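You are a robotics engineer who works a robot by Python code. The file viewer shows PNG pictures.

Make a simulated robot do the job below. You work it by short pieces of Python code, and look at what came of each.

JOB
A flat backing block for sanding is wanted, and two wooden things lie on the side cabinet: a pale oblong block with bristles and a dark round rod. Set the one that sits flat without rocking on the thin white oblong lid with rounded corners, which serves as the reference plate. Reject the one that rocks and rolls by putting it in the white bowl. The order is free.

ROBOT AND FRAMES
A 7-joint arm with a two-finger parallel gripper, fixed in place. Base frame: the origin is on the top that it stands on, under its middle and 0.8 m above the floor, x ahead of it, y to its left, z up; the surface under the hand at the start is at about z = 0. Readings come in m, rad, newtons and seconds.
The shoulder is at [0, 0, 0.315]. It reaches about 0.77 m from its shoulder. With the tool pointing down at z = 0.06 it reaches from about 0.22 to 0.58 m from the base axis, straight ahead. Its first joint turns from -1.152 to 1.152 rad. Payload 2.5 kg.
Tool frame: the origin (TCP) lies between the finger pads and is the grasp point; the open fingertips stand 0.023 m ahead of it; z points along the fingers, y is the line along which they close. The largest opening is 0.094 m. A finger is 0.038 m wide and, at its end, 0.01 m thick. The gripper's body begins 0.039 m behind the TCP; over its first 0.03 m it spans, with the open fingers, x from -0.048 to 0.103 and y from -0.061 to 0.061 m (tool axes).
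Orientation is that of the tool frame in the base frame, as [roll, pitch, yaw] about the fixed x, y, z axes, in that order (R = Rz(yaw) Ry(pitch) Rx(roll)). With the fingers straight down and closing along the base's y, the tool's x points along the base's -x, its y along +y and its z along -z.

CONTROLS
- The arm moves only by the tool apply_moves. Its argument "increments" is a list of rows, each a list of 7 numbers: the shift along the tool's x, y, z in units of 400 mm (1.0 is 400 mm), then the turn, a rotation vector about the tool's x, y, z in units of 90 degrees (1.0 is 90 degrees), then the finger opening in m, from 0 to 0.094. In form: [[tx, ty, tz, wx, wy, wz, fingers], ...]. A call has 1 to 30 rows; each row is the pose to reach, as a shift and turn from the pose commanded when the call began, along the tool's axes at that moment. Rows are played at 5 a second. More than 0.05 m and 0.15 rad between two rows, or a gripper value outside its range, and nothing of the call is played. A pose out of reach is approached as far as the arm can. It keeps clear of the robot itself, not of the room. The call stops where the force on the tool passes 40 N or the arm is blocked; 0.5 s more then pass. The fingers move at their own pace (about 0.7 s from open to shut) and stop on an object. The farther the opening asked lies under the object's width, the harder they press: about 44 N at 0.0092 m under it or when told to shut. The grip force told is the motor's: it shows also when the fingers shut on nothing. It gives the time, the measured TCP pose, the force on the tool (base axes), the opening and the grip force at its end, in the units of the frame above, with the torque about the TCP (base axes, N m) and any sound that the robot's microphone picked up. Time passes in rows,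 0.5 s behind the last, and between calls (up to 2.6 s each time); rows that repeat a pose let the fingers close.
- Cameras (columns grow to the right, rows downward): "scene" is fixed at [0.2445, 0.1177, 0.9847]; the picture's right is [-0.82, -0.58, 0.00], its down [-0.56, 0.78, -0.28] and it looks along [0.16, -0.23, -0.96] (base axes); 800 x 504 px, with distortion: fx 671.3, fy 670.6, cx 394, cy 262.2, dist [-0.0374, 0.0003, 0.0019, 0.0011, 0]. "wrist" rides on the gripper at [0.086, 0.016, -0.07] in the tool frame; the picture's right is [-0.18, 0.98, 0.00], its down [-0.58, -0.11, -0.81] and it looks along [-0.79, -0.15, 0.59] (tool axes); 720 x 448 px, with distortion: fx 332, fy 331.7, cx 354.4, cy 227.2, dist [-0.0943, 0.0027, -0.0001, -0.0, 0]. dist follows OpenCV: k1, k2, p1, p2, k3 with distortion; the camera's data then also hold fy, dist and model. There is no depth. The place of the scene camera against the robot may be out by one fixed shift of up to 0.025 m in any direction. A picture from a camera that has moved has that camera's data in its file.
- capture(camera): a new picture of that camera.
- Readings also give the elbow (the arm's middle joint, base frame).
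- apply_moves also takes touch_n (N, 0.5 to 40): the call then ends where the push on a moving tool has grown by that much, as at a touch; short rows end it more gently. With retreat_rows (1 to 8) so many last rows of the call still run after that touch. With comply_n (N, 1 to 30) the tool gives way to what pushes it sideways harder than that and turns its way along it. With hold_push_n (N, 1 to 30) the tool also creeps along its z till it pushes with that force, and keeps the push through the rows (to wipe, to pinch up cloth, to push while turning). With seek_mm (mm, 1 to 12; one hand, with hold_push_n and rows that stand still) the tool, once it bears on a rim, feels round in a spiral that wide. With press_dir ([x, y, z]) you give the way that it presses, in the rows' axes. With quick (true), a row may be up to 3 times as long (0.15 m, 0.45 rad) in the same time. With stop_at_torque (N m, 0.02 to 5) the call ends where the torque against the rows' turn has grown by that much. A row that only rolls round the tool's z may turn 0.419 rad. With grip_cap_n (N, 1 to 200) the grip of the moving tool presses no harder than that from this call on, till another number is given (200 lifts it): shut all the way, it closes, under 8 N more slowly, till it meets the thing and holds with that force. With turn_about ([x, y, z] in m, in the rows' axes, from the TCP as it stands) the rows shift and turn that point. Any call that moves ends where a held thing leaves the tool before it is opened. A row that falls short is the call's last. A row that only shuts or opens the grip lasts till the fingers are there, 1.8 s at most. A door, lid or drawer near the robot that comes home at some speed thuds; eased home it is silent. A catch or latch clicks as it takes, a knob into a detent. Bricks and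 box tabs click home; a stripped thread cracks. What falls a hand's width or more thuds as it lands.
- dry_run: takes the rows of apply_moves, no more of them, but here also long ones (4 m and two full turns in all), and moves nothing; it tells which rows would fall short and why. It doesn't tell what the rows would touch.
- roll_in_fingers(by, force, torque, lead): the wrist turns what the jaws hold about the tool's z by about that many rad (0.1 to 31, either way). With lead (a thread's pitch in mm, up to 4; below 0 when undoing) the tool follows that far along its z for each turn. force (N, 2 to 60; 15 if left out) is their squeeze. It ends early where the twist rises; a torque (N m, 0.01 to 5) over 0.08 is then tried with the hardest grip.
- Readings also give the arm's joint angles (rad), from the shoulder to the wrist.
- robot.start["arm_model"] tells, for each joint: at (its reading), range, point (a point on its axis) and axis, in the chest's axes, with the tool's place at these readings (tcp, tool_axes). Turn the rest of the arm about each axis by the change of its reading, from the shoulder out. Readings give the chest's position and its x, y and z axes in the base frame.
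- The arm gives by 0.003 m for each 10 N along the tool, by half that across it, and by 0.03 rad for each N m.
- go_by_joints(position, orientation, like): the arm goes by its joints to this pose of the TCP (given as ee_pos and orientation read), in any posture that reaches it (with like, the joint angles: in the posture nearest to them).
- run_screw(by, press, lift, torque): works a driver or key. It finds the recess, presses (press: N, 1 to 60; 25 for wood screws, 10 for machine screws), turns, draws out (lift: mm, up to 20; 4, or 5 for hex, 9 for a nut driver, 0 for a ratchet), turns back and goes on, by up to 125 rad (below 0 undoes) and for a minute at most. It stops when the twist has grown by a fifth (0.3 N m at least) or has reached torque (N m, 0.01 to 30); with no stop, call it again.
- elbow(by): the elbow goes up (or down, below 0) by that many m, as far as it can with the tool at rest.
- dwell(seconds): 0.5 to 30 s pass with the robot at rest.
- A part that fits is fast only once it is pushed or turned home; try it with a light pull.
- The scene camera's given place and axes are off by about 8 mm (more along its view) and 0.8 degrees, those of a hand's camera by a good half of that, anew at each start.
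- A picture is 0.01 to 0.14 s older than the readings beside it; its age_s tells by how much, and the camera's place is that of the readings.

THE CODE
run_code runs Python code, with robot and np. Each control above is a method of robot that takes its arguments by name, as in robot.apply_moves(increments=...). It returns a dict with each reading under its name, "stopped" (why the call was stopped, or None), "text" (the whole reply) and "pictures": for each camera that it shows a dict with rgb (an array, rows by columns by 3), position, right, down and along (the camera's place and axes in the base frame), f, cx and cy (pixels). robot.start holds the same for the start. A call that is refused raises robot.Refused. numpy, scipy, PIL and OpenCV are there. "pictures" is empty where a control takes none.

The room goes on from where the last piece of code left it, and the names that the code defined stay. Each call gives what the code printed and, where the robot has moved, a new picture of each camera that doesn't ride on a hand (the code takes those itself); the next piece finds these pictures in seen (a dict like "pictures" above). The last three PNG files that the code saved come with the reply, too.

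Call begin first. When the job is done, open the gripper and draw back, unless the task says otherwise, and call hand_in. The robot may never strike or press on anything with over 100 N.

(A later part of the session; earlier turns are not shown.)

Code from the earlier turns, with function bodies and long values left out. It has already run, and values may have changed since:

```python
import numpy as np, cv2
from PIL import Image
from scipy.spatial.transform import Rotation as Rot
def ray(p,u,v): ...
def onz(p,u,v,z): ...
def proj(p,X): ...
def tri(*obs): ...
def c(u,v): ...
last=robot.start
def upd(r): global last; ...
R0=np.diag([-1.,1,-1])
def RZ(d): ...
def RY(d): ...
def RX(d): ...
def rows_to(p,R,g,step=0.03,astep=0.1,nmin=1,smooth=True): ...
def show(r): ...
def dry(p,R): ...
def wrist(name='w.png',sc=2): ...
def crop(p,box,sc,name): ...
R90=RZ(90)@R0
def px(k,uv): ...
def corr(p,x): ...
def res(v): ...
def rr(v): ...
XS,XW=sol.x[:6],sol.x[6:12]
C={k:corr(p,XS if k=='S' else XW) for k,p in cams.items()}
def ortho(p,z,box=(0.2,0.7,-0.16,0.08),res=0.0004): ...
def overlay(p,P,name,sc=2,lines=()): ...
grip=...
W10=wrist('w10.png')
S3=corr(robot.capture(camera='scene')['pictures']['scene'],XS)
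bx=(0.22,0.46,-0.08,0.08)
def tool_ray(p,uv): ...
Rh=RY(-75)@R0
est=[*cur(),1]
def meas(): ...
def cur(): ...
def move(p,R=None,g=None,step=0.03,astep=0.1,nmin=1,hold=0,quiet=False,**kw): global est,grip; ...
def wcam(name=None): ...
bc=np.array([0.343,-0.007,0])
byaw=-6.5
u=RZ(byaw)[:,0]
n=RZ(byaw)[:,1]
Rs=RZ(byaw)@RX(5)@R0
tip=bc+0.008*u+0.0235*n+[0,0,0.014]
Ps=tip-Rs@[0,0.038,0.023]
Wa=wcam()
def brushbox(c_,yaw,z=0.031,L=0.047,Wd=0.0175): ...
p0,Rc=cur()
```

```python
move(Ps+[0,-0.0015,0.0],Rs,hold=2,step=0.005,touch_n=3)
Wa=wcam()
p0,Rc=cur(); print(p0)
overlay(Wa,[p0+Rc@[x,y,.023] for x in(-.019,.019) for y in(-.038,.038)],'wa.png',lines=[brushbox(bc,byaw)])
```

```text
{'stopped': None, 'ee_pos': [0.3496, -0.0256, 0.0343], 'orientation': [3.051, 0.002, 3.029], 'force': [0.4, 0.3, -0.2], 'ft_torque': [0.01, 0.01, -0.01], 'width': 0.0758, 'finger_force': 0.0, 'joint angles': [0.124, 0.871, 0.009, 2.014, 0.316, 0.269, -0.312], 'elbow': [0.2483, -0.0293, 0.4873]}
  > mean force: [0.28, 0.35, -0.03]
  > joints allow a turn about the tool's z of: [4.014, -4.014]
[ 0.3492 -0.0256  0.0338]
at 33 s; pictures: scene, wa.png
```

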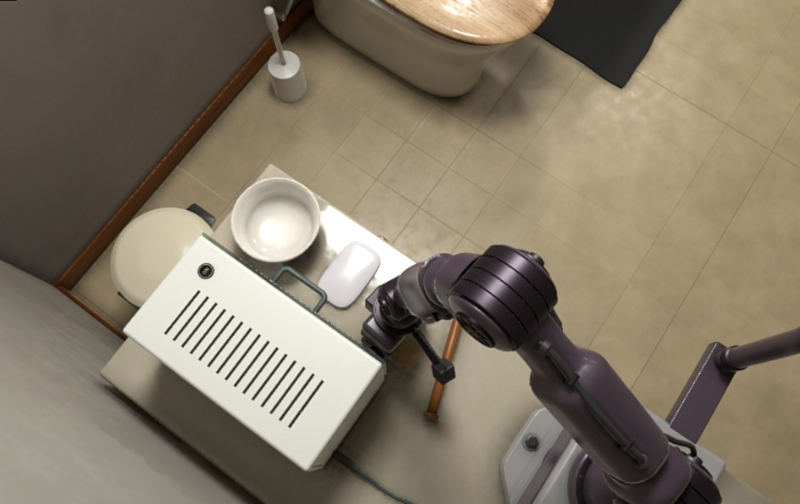

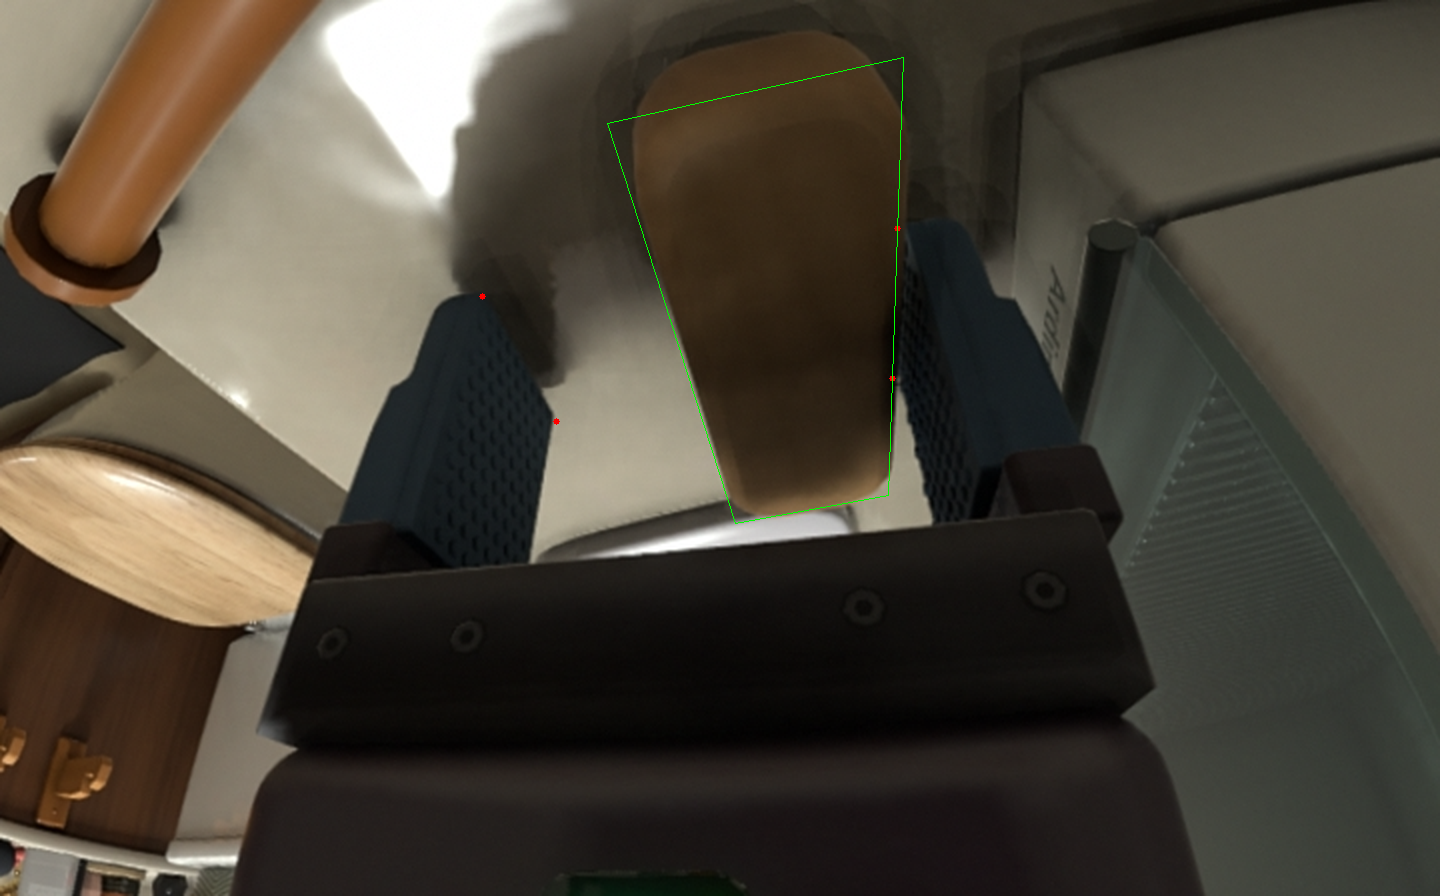

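```python
Rb=RZ(byaw)@R0
Pb=np.array([0.338,-0.029,0.0315])
move(Pb,Rb,hold=1,step=0.003,nmin=5,touch_n=4,quiet=True)
rows=[[0,0,0,0,0,0,g] for g in np.arange(0.072,0.039,-0.004)]
r=upd(robot.apply_moves(increments=rows,grip_cap_n=15)); show(r); grip=0.04
Wa=wcam('wa.png')
```

```text
{'stopped': None, 'ee_pos': [0.3386, -0.0292, 0.0314], 'orientation': [3.14, -0.002, 3.026], 'force': [0.9, 0.7, -1.0], 'ft_torque': [0.0, -0.01, -0.03], 'width': 0.0401, 'finger_force': 0.1, 'joint angles': [0.007, 0.869, -0.089, 2.051, 0.305, 0.237, -0.244], 'elbow': [0.2482, -0.0015, 0.488]}
  > mean force: [-0.11, 0.07, 0.12]
  > joints allow a turn about the tool's z of: [4.014, -4.014]
at 37 s; pictures: scene, wa.png
```

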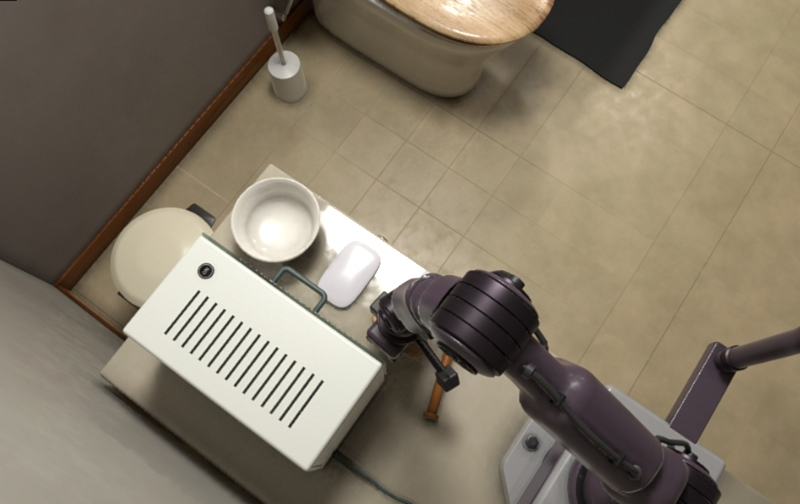

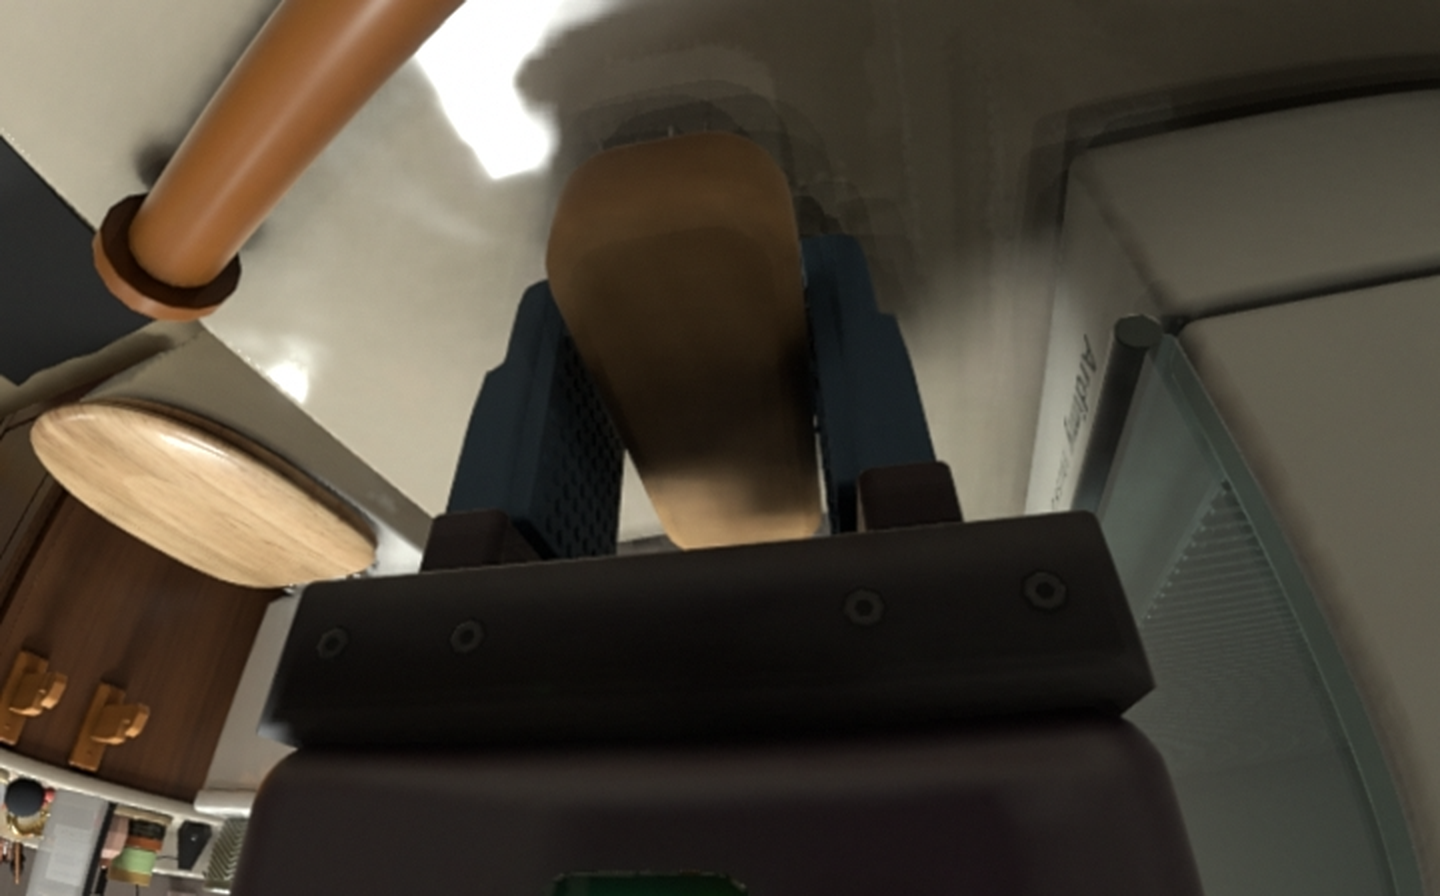

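```python
grip=0.0
r=upd(robot.apply_moves(increments=[[0,0,0,0,0,0,0.0]]*4,grip_cap_n=15)); show(r)
Wg=wcam('wg.png'); Pgrasp=cur()[0]; print(Pgrasp)
if 0.025<r['width']<0.04:
    move(Pgrasp+[0,-0.004,0.015],Rb,step=0.005,quiet=True)
    move([0.35,-0.075,0.08],Rb,step=0.015,hold=3)
    Wb=wcam('wb.png')
```

```text
{'stopped': None, 'ee_pos': [0.3386, -0.0293, 0.0313], 'orientation': [3.14, -0.002, 3.026], 'force': [-0.3, -0.4, 0.5], 'ft_torque': [-0.02, -0.01, -0.02], 'width': 0.0358, 'finger_force': 13.2, 'joint angles': [0.005, 0.869, -0.089, 2.051, 0.305, 0.237, -0.244], 'elbow': [0.2482, -0.0015, 0.488]}
  > mean force: [0.11, 0.05, 0.15]
  > joints allow a turn about the tool's z of: [4.014, -4.014]
[ 0.3381 -0.0292  0.0316]
{'stopped': None, 'ee_pos': [0.3502, -0.0747, 0.0801], 'orientation': [3.14, -0.002, 3.026], 'force': [0.0, 0.1, 0.2], 'ft_torque': [0.0, -0.03, -0.04], 'width': 0.0358, 'finger_force': 12.8, 'joint angles': [0.094, 0.74, -0.136, 2.025, 0.248, 0.394, -0.307], 'elbow': [0.2235, -0.0239, 0.5196]}
  > mean force: [0.16, 0.01, -0.61]
  > joints allow a turn about the tool's z of: [4.014, -3.84]
at 41 s; pictures: scene, wg.png, wb.png
```

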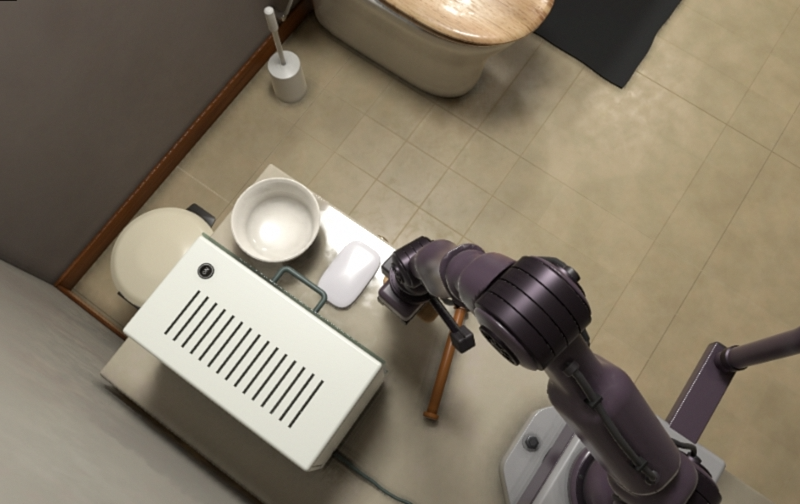

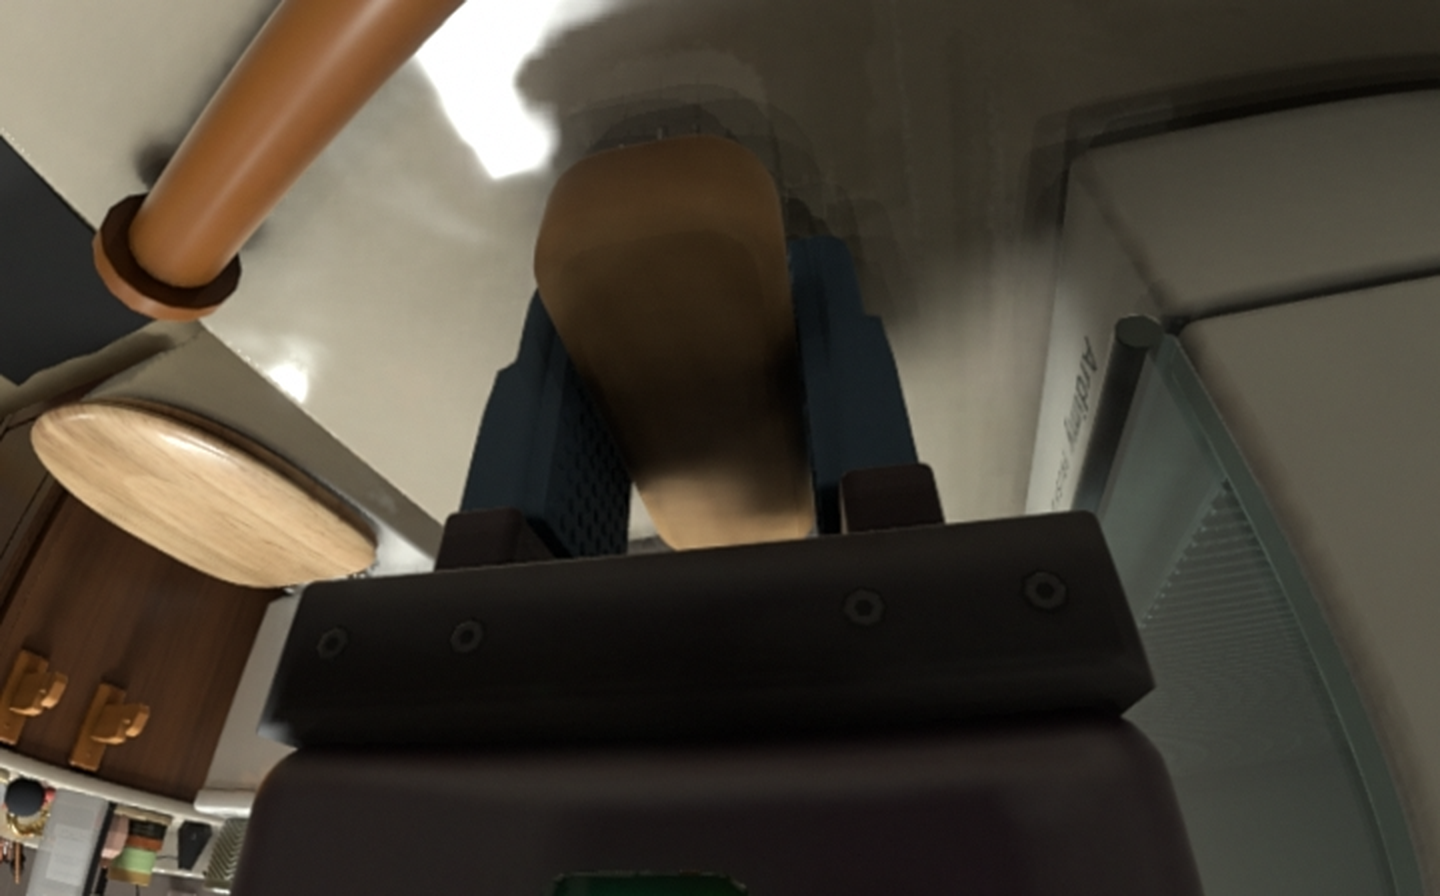

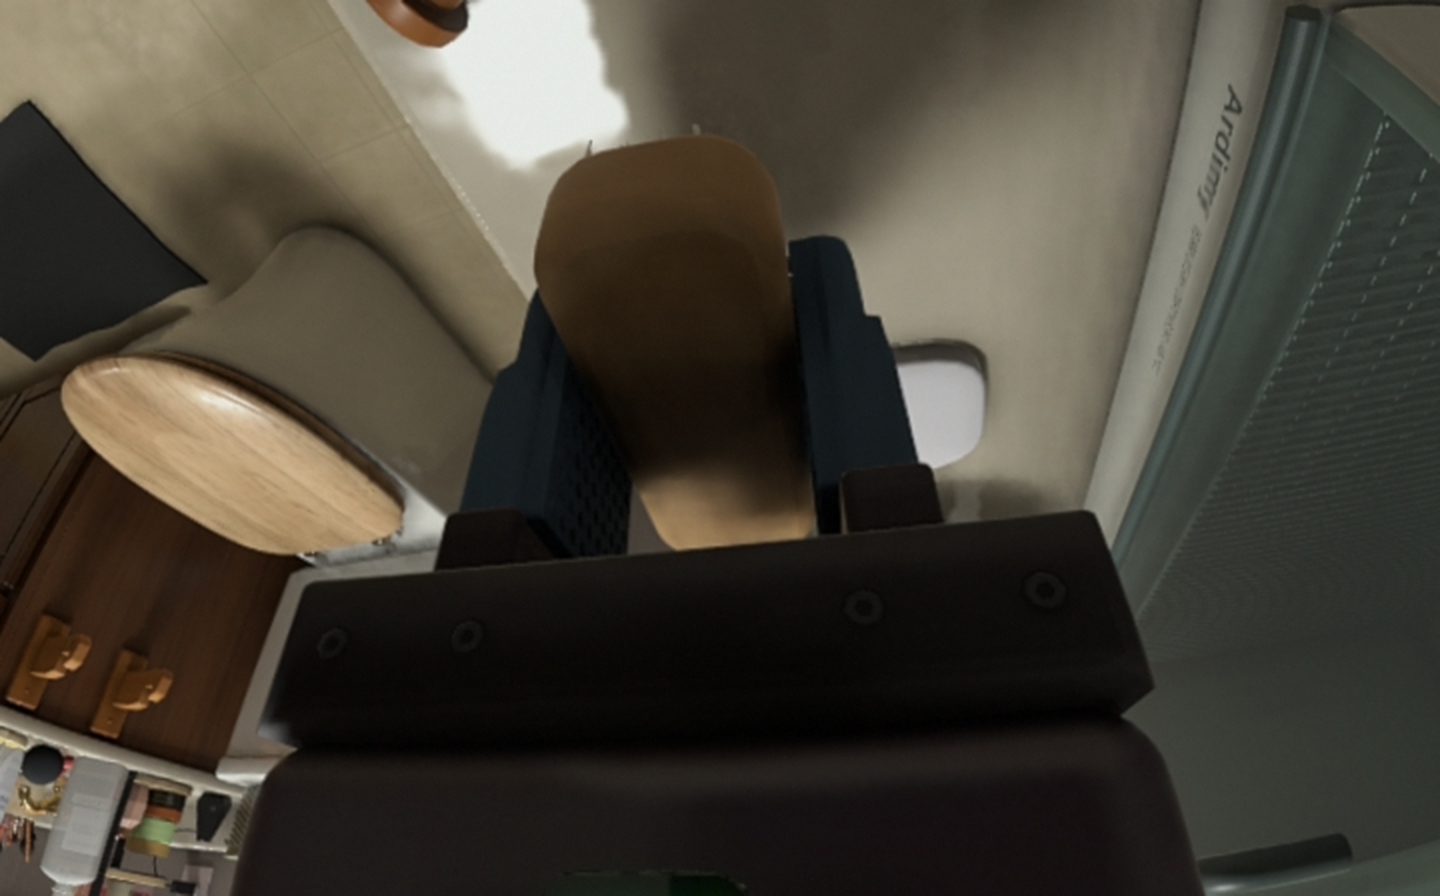

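```python
ub=RZ(byaw)[:,0]
overlay(Wg,[Pgrasp],'wg.png',lines=[brushbox(Pgrasp+0.003*ub,byaw,z=z,Wd=.018) for z in (0.031,0.015)])
move([0.39,-0.085,0.085],R90,step=0.015,astep=0.09,hold=2)
Wb=wcam()
def lidbox(c_=(0.458,-0.061),z=0.007): return brushbox(c_,90,z=z,L=0.0545,Wd=0.0335)
overlay(Wb,[[0.458,-0.061,0.007]],'wb.png',lines=[lidbox()])
```

```text
{'stopped': None, 'ee_pos': [0.3912, -0.086, 0.085], 'orientation': [3.14, -0.002, -1.574], 'force': [0.3, -0.4, -1.1], 'ft_torque': [0.0, 0.04, 0.01], 'width': 0.0358, 'finger_force': 12.7, 'joint angles': [0.386, 0.806, 0.215, 1.854, -0.325, 0.517, -1.518], 'elbow': [0.2197, -0.0819, 0.504]}
  > mean force: [0.31, 0.24, -0.93]
  > joints allow a turn about the tool's z of: [5.585, -2.094]
at 45 s; pictures: scene, wg.png, wb.png
```

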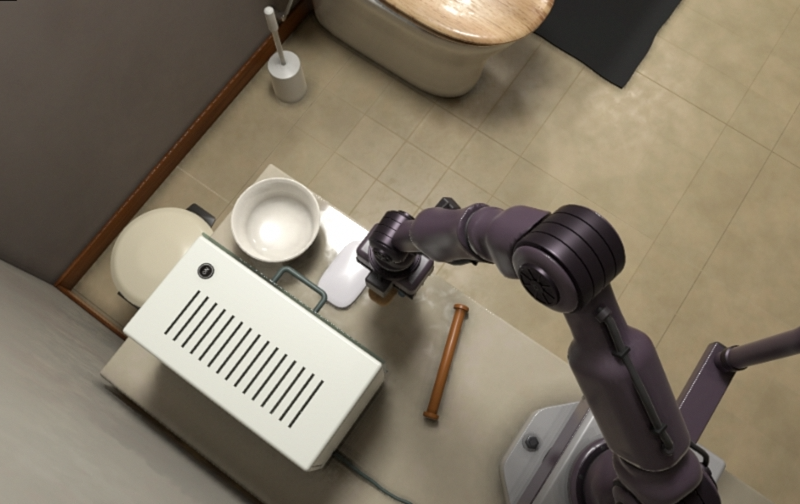

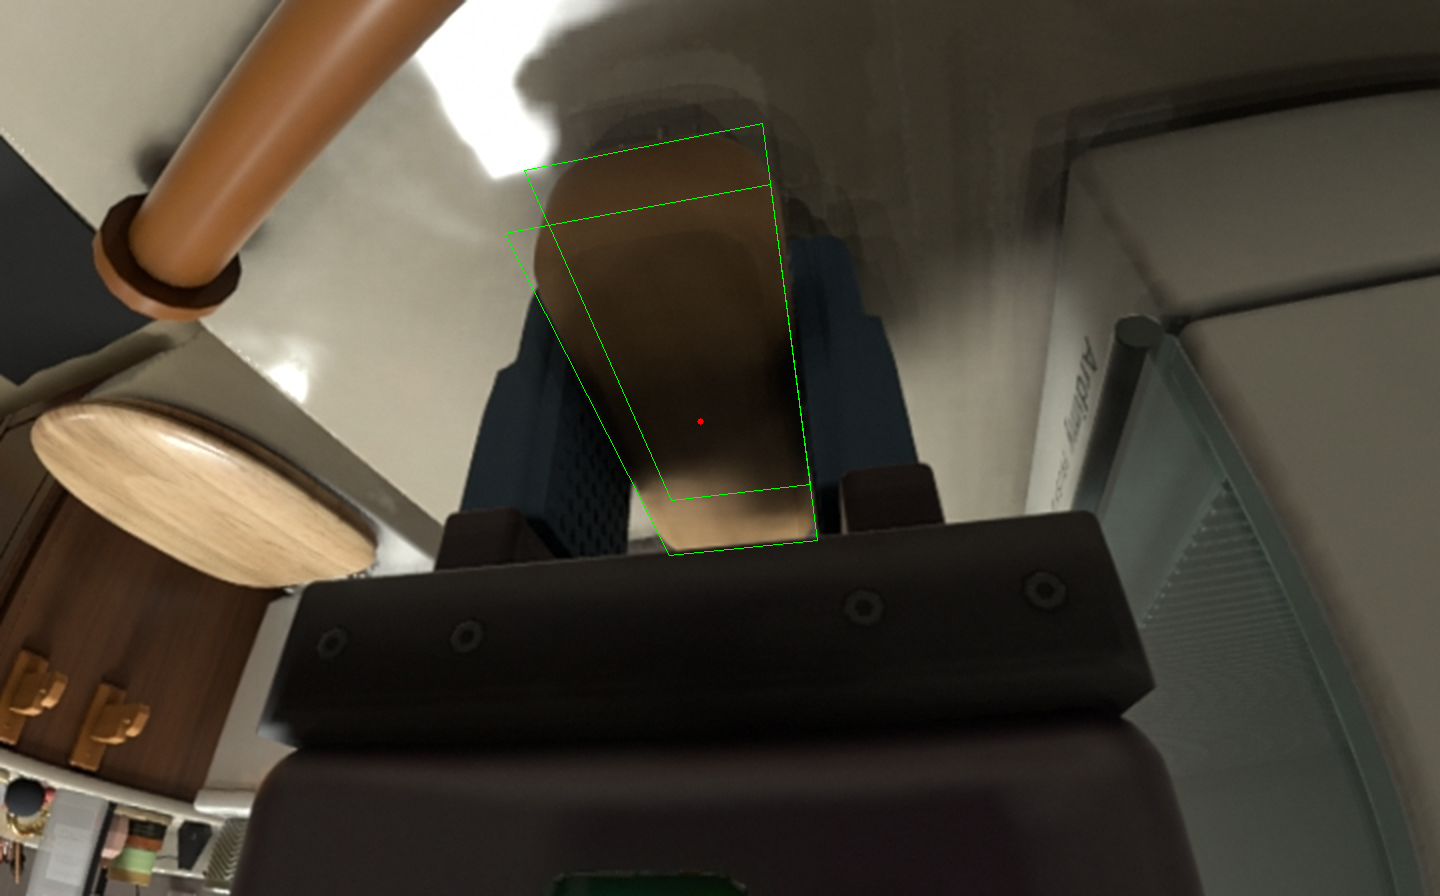

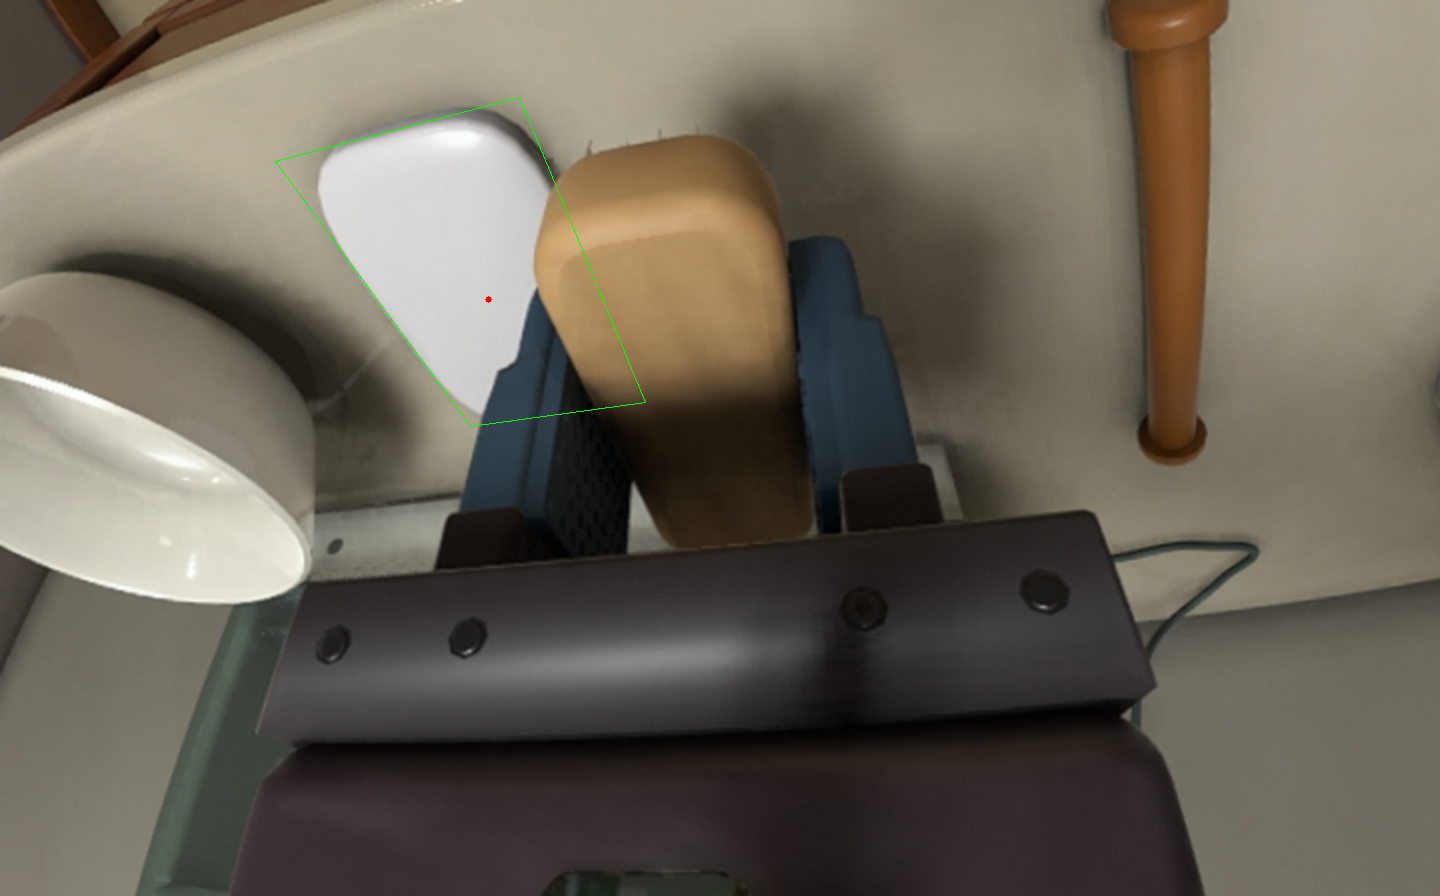

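```python
move([0.458,-0.068,0.062],R90,step=0.012,touch_n=5,quiet=True)
move([0.458,-0.064,0.050],R90,step=0.005,hold=1,touch_n=3)
Wb=wcam(); overlay(Wb,[[0.458,-0.061,0.007]],'wb.png',lines=[lidbox()])
move([0.458,-0.064,0.033],R90,step=0.0012,touch_n=2.5)
Wb=wcam(); overlay(Wb,[[0.458,-0.061,0.007]],'wc.png',lines=[lidbox()])
```

```text
{'stopped': None, 'ee_pos': [0.4592, -0.0631, 0.0486], 'orientation': [-3.14, -0.003, -1.567], 'force': [-1.6, 0.2, -1.5], 'ft_torque': [0.02, 0.03, -0.02], 'width': 0.0358, 'finger_force': 12.7, 'joint angles': [0.288, 1.026, 0.216, 1.52, -0.325, 0.63, -1.484], 'elbow': [0.2608, -0.0732, 0.4498]}
  > joints allow a turn about the tool's z of: [5.411, -1.92]
{'stopped': "stopped in row 9: the force on the tool changed by as much as was asked; the commanded pose now lies on the row's line, as far along as the tool got", 'ee_pos': [0.4582, -0.0654, 0.0422], 'orientation': [-3.141, -0.003, -1.567], 'force': [-0.6, 0.4, 1.3], 'ft_torque': [0.08, -0.03, 0.03], 'width': 0.0358, 'finger_force': 12.7, 'joint angles': [0.288, 1.044, 0.215, 1.515, -0.328, 0.62, -1.484], 'elbow': [0.2636, -0.074, 0.4426]}
  > joints allow a turn about the tool's z of: [5.411, -1.92]
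  > stopped in row 9: the force on the tool changed by as much as was asked; the commanded pose now lies on the row's line, as far along as the tool got
at 52 s; pictures: scene, wb.png, wc.png
```

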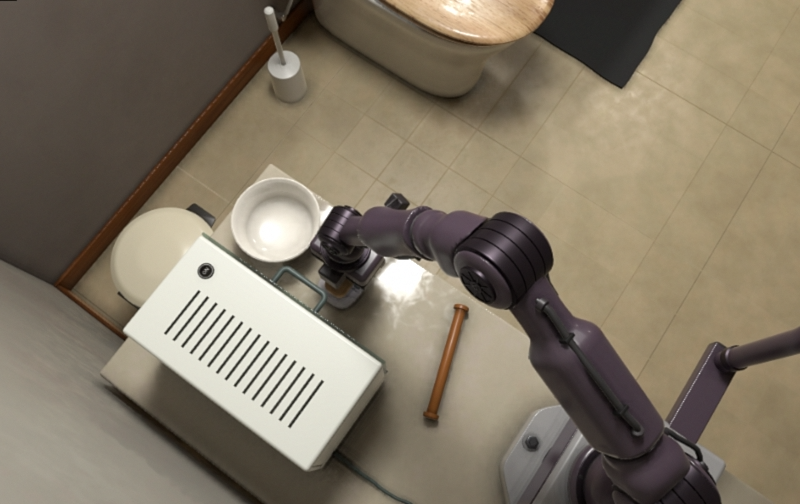

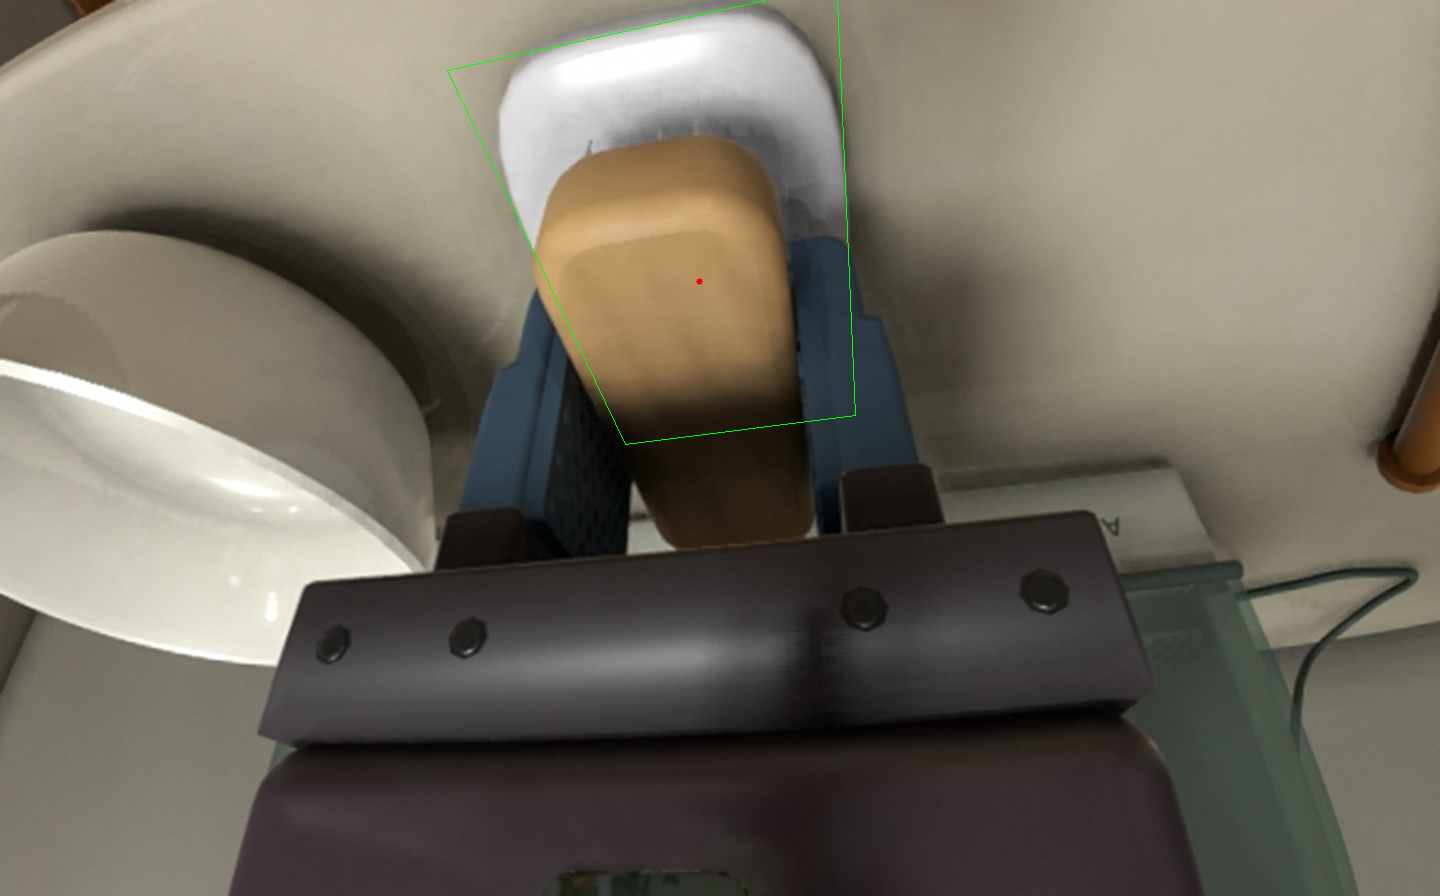

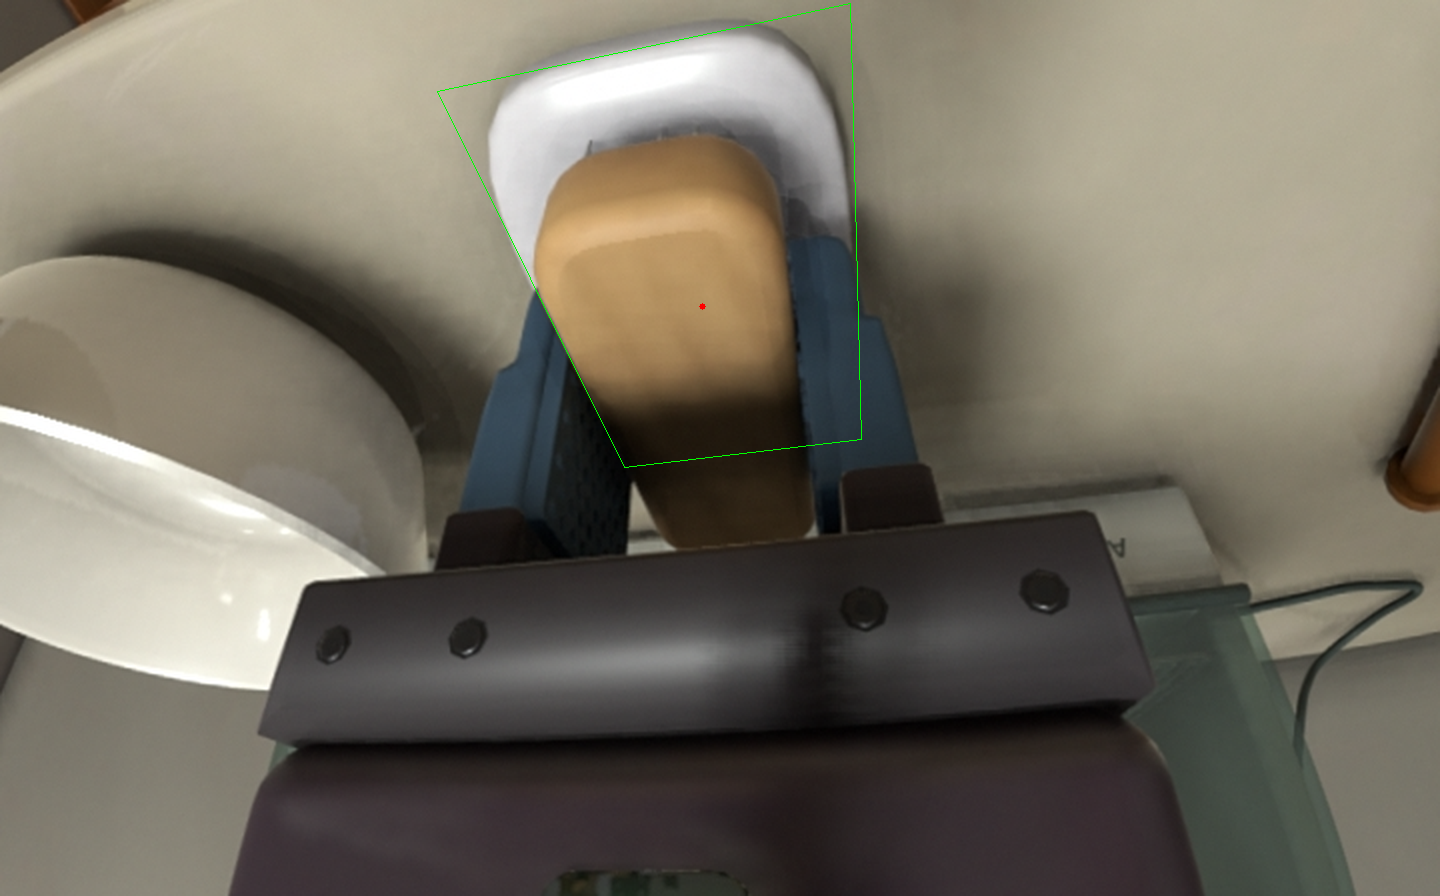

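```python
r=upd(robot.dwell(seconds=1.0)); print(r['text'])
rows=[[0,0,0,0,0,0,g] for g in [0.034,0.038,0.042,0.046,0.05,0.056,0.06,0.06]]
r=upd(robot.apply_moves(increments=rows)); show(r); grip=0.06
p0=cur()[0]
move(p0+[0,-0.003,0.045],R90,step=0.01,quiet=True)
move([0.44,-0.17,0.13],R90,g=0.094,step=0.02,hold=3)
Wb=wcam('wb.png')
S4=corr(robot.capture(camera='scene')['pictures']['scene'],XS)
bx=(0.2,0.52,-0.14,0.08)
Image.fromarray(ortho(S4,0.012,bx)).save('o1.png')
```

```text
t: 53.1
ee_pos: [0.4583, -0.0653, 0.0423]
orientation: [-3.141, -0.003, -1.567]
force: [-0.5, -0.6, -0.3]
mean force: [-0.33, -0.45, 0.15]
ft_torque: [0.0, 0.03, 0.01]
width: 0.0358
finger_force: 12.0
joint angles: [0.288, 1.044, 0.215, 1.515, -0.328, 0.62, -1.484]
elbow: [0.2636, -0.074, 0.4426]
chest position: [0.0003, 0.0004, 0.3156]
chest axes: [[1.0, 0.0, 0.0], [0.0, 1.0, 0.0], [0.0, 0.0, 1.0]]
{'stopped': None, 'ee_pos': [0.4583, -0.0653, 0.0422], 'orientation': [-3.141, -0.001, -1.567], 'force': [-0.2, 0.8, -0.6], 'ft_torque': [-0.02, 0.0, -0.02], 'width': 0.0596, 'finger_force': 0.0, 'joint angles': [0.288, 1.044, 0.215, 1.515, -0.326, 0.62, -1.484], 'elbow': [0.2636, -0.074, 0.4426]}
  > mean force: [0.05, -0.12, -0.05]
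  > joints allow a turn about the tool's z of: [5.411, -1.92]
{'stopped': None, 'ee_pos': [0.4412, -0.171, 0.1307], 'orientation': [3.136, 0.006, -1.576], 'force': [-0.5, 0.0, 0.6], 'ft_torque': [0.02, 0.01, -0.04], 'width': 0.0936, 'finger_force': 0.0, 'joint angles': [0.562, 0.862, 0.281, 1.515, -0.291, 0.813, -1.737], 'elbow': [0.2107, -0.1256, 0.4908]}
  > mean force: [0.24, -0.34, -0.13]
  > joints allow a turn about the tool's z of: [5.585, -1.745]
at 59 s; pictures: scene, wb.png, o1.png
```

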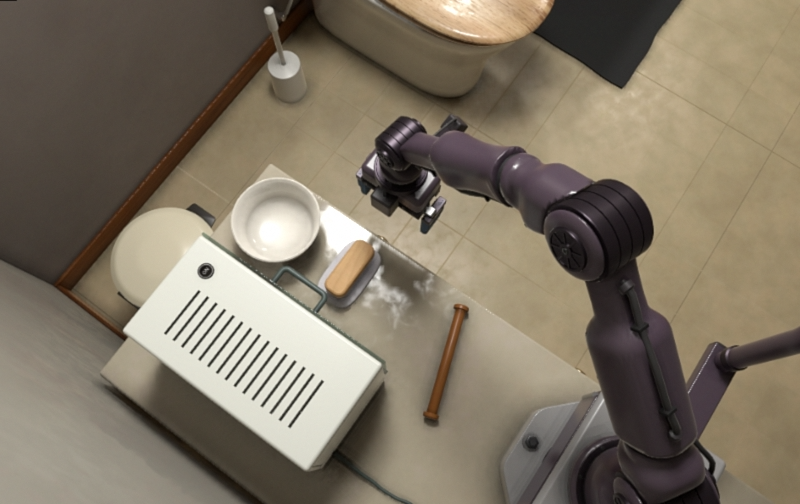

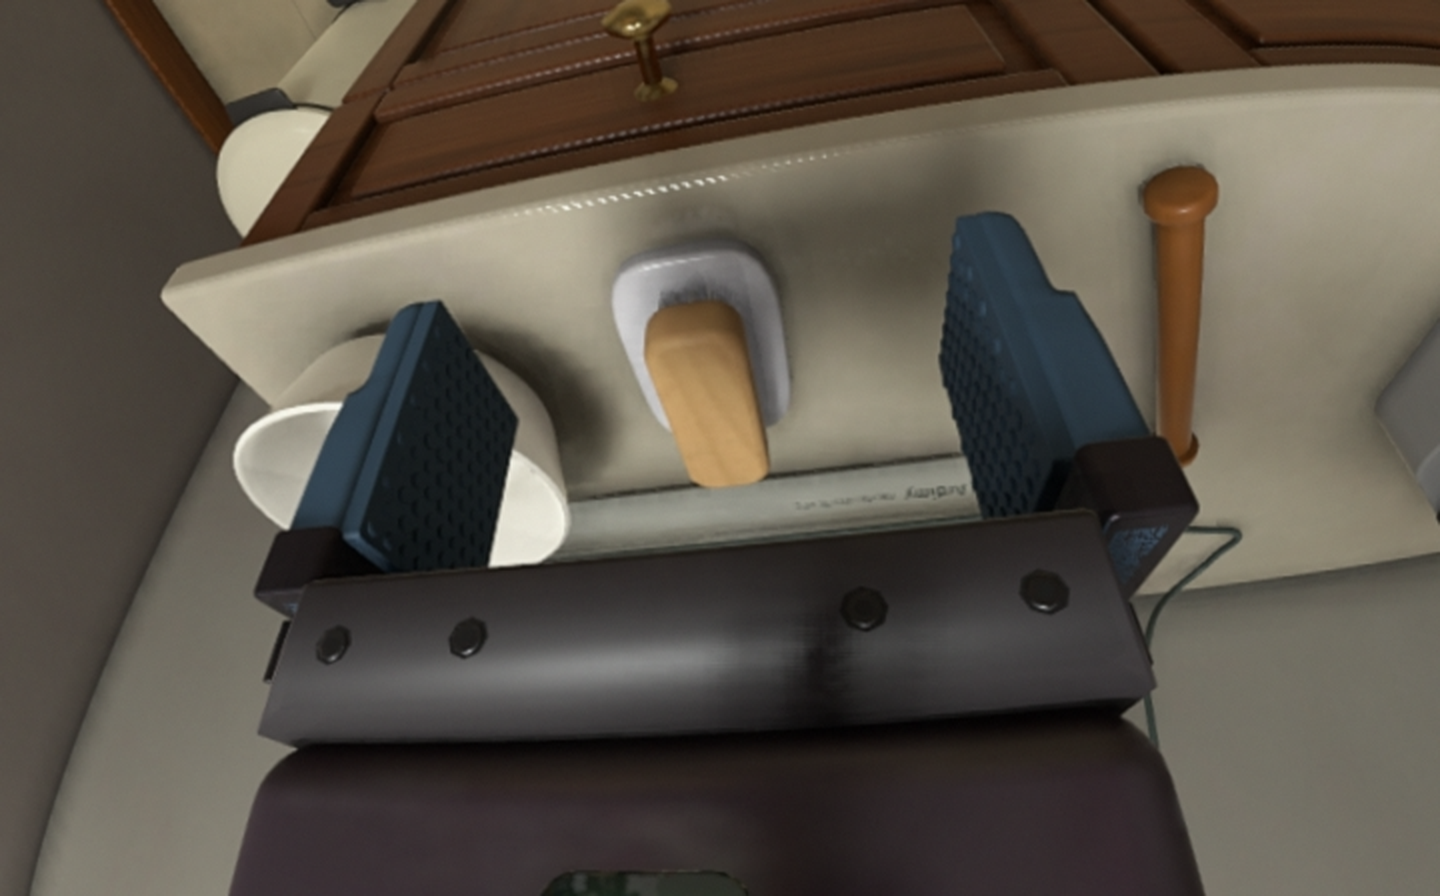

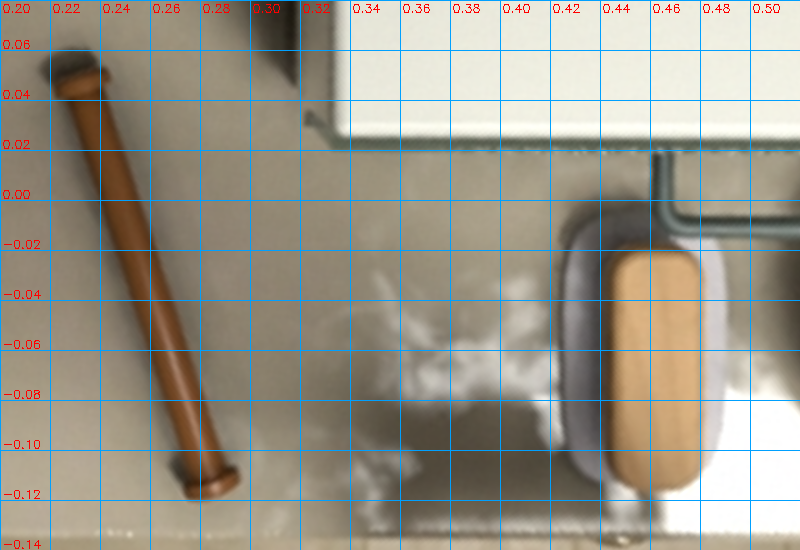

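```python
move([0.575,-0.19,0.11],RZ(90)@RY(0)@R0,step=0.025,hold=3) if False else None
Rv=RY(-12)@R90
dry([0.575,-0.19,0.15],Rv)
move([0.575,-0.19,0.15],Rv,step=0.025,hold=3)
Wv=wcam()
BC=np.array([0.5903,-0.056])
def circ(r,z,c_=BC): 
    t=np.linspace(0,2*np.pi,73); return np.c_[c_[0]+r*np.cos(t),c_[1]+r*np.sin(t),np.full(73,z)]
overlay(Wv,[[*BC,0]],'wv.png',lines=[circ(.0683,.06),circ(.06,.03),circ(.052,.015),circ(.04,.003)])
crop(Wv,(220,60,500,290),5,'wv2.png')
crop(C[5],(240,60,410,205),7,'wv3.png')
```

```text
every row is in reach
{'stopped': None, 'ee_pos': [0.576, -0.1894, 0.1479], 'orientation': [-2.932, 0.001, -1.567], 'force': [0.7, 0.6, -0.5], 'ft_torque': [0.01, -0.03, 0.01], 'width': 0.0936, 'finger_force': 0.0, 'joint angles': [0.468, 1.178, 0.33, 0.82, -0.274, 0.979, -1.808], 'elbow': [0.2636, -0.1228, 0.4051]}
  > mean force: [0.36, -0.21, 0.2]
  > joints allow a turn about the tool's z of: [5.236, -1.396]
at 61 s; pictures: scene, wv.png, wv2.png, wv3.png
```

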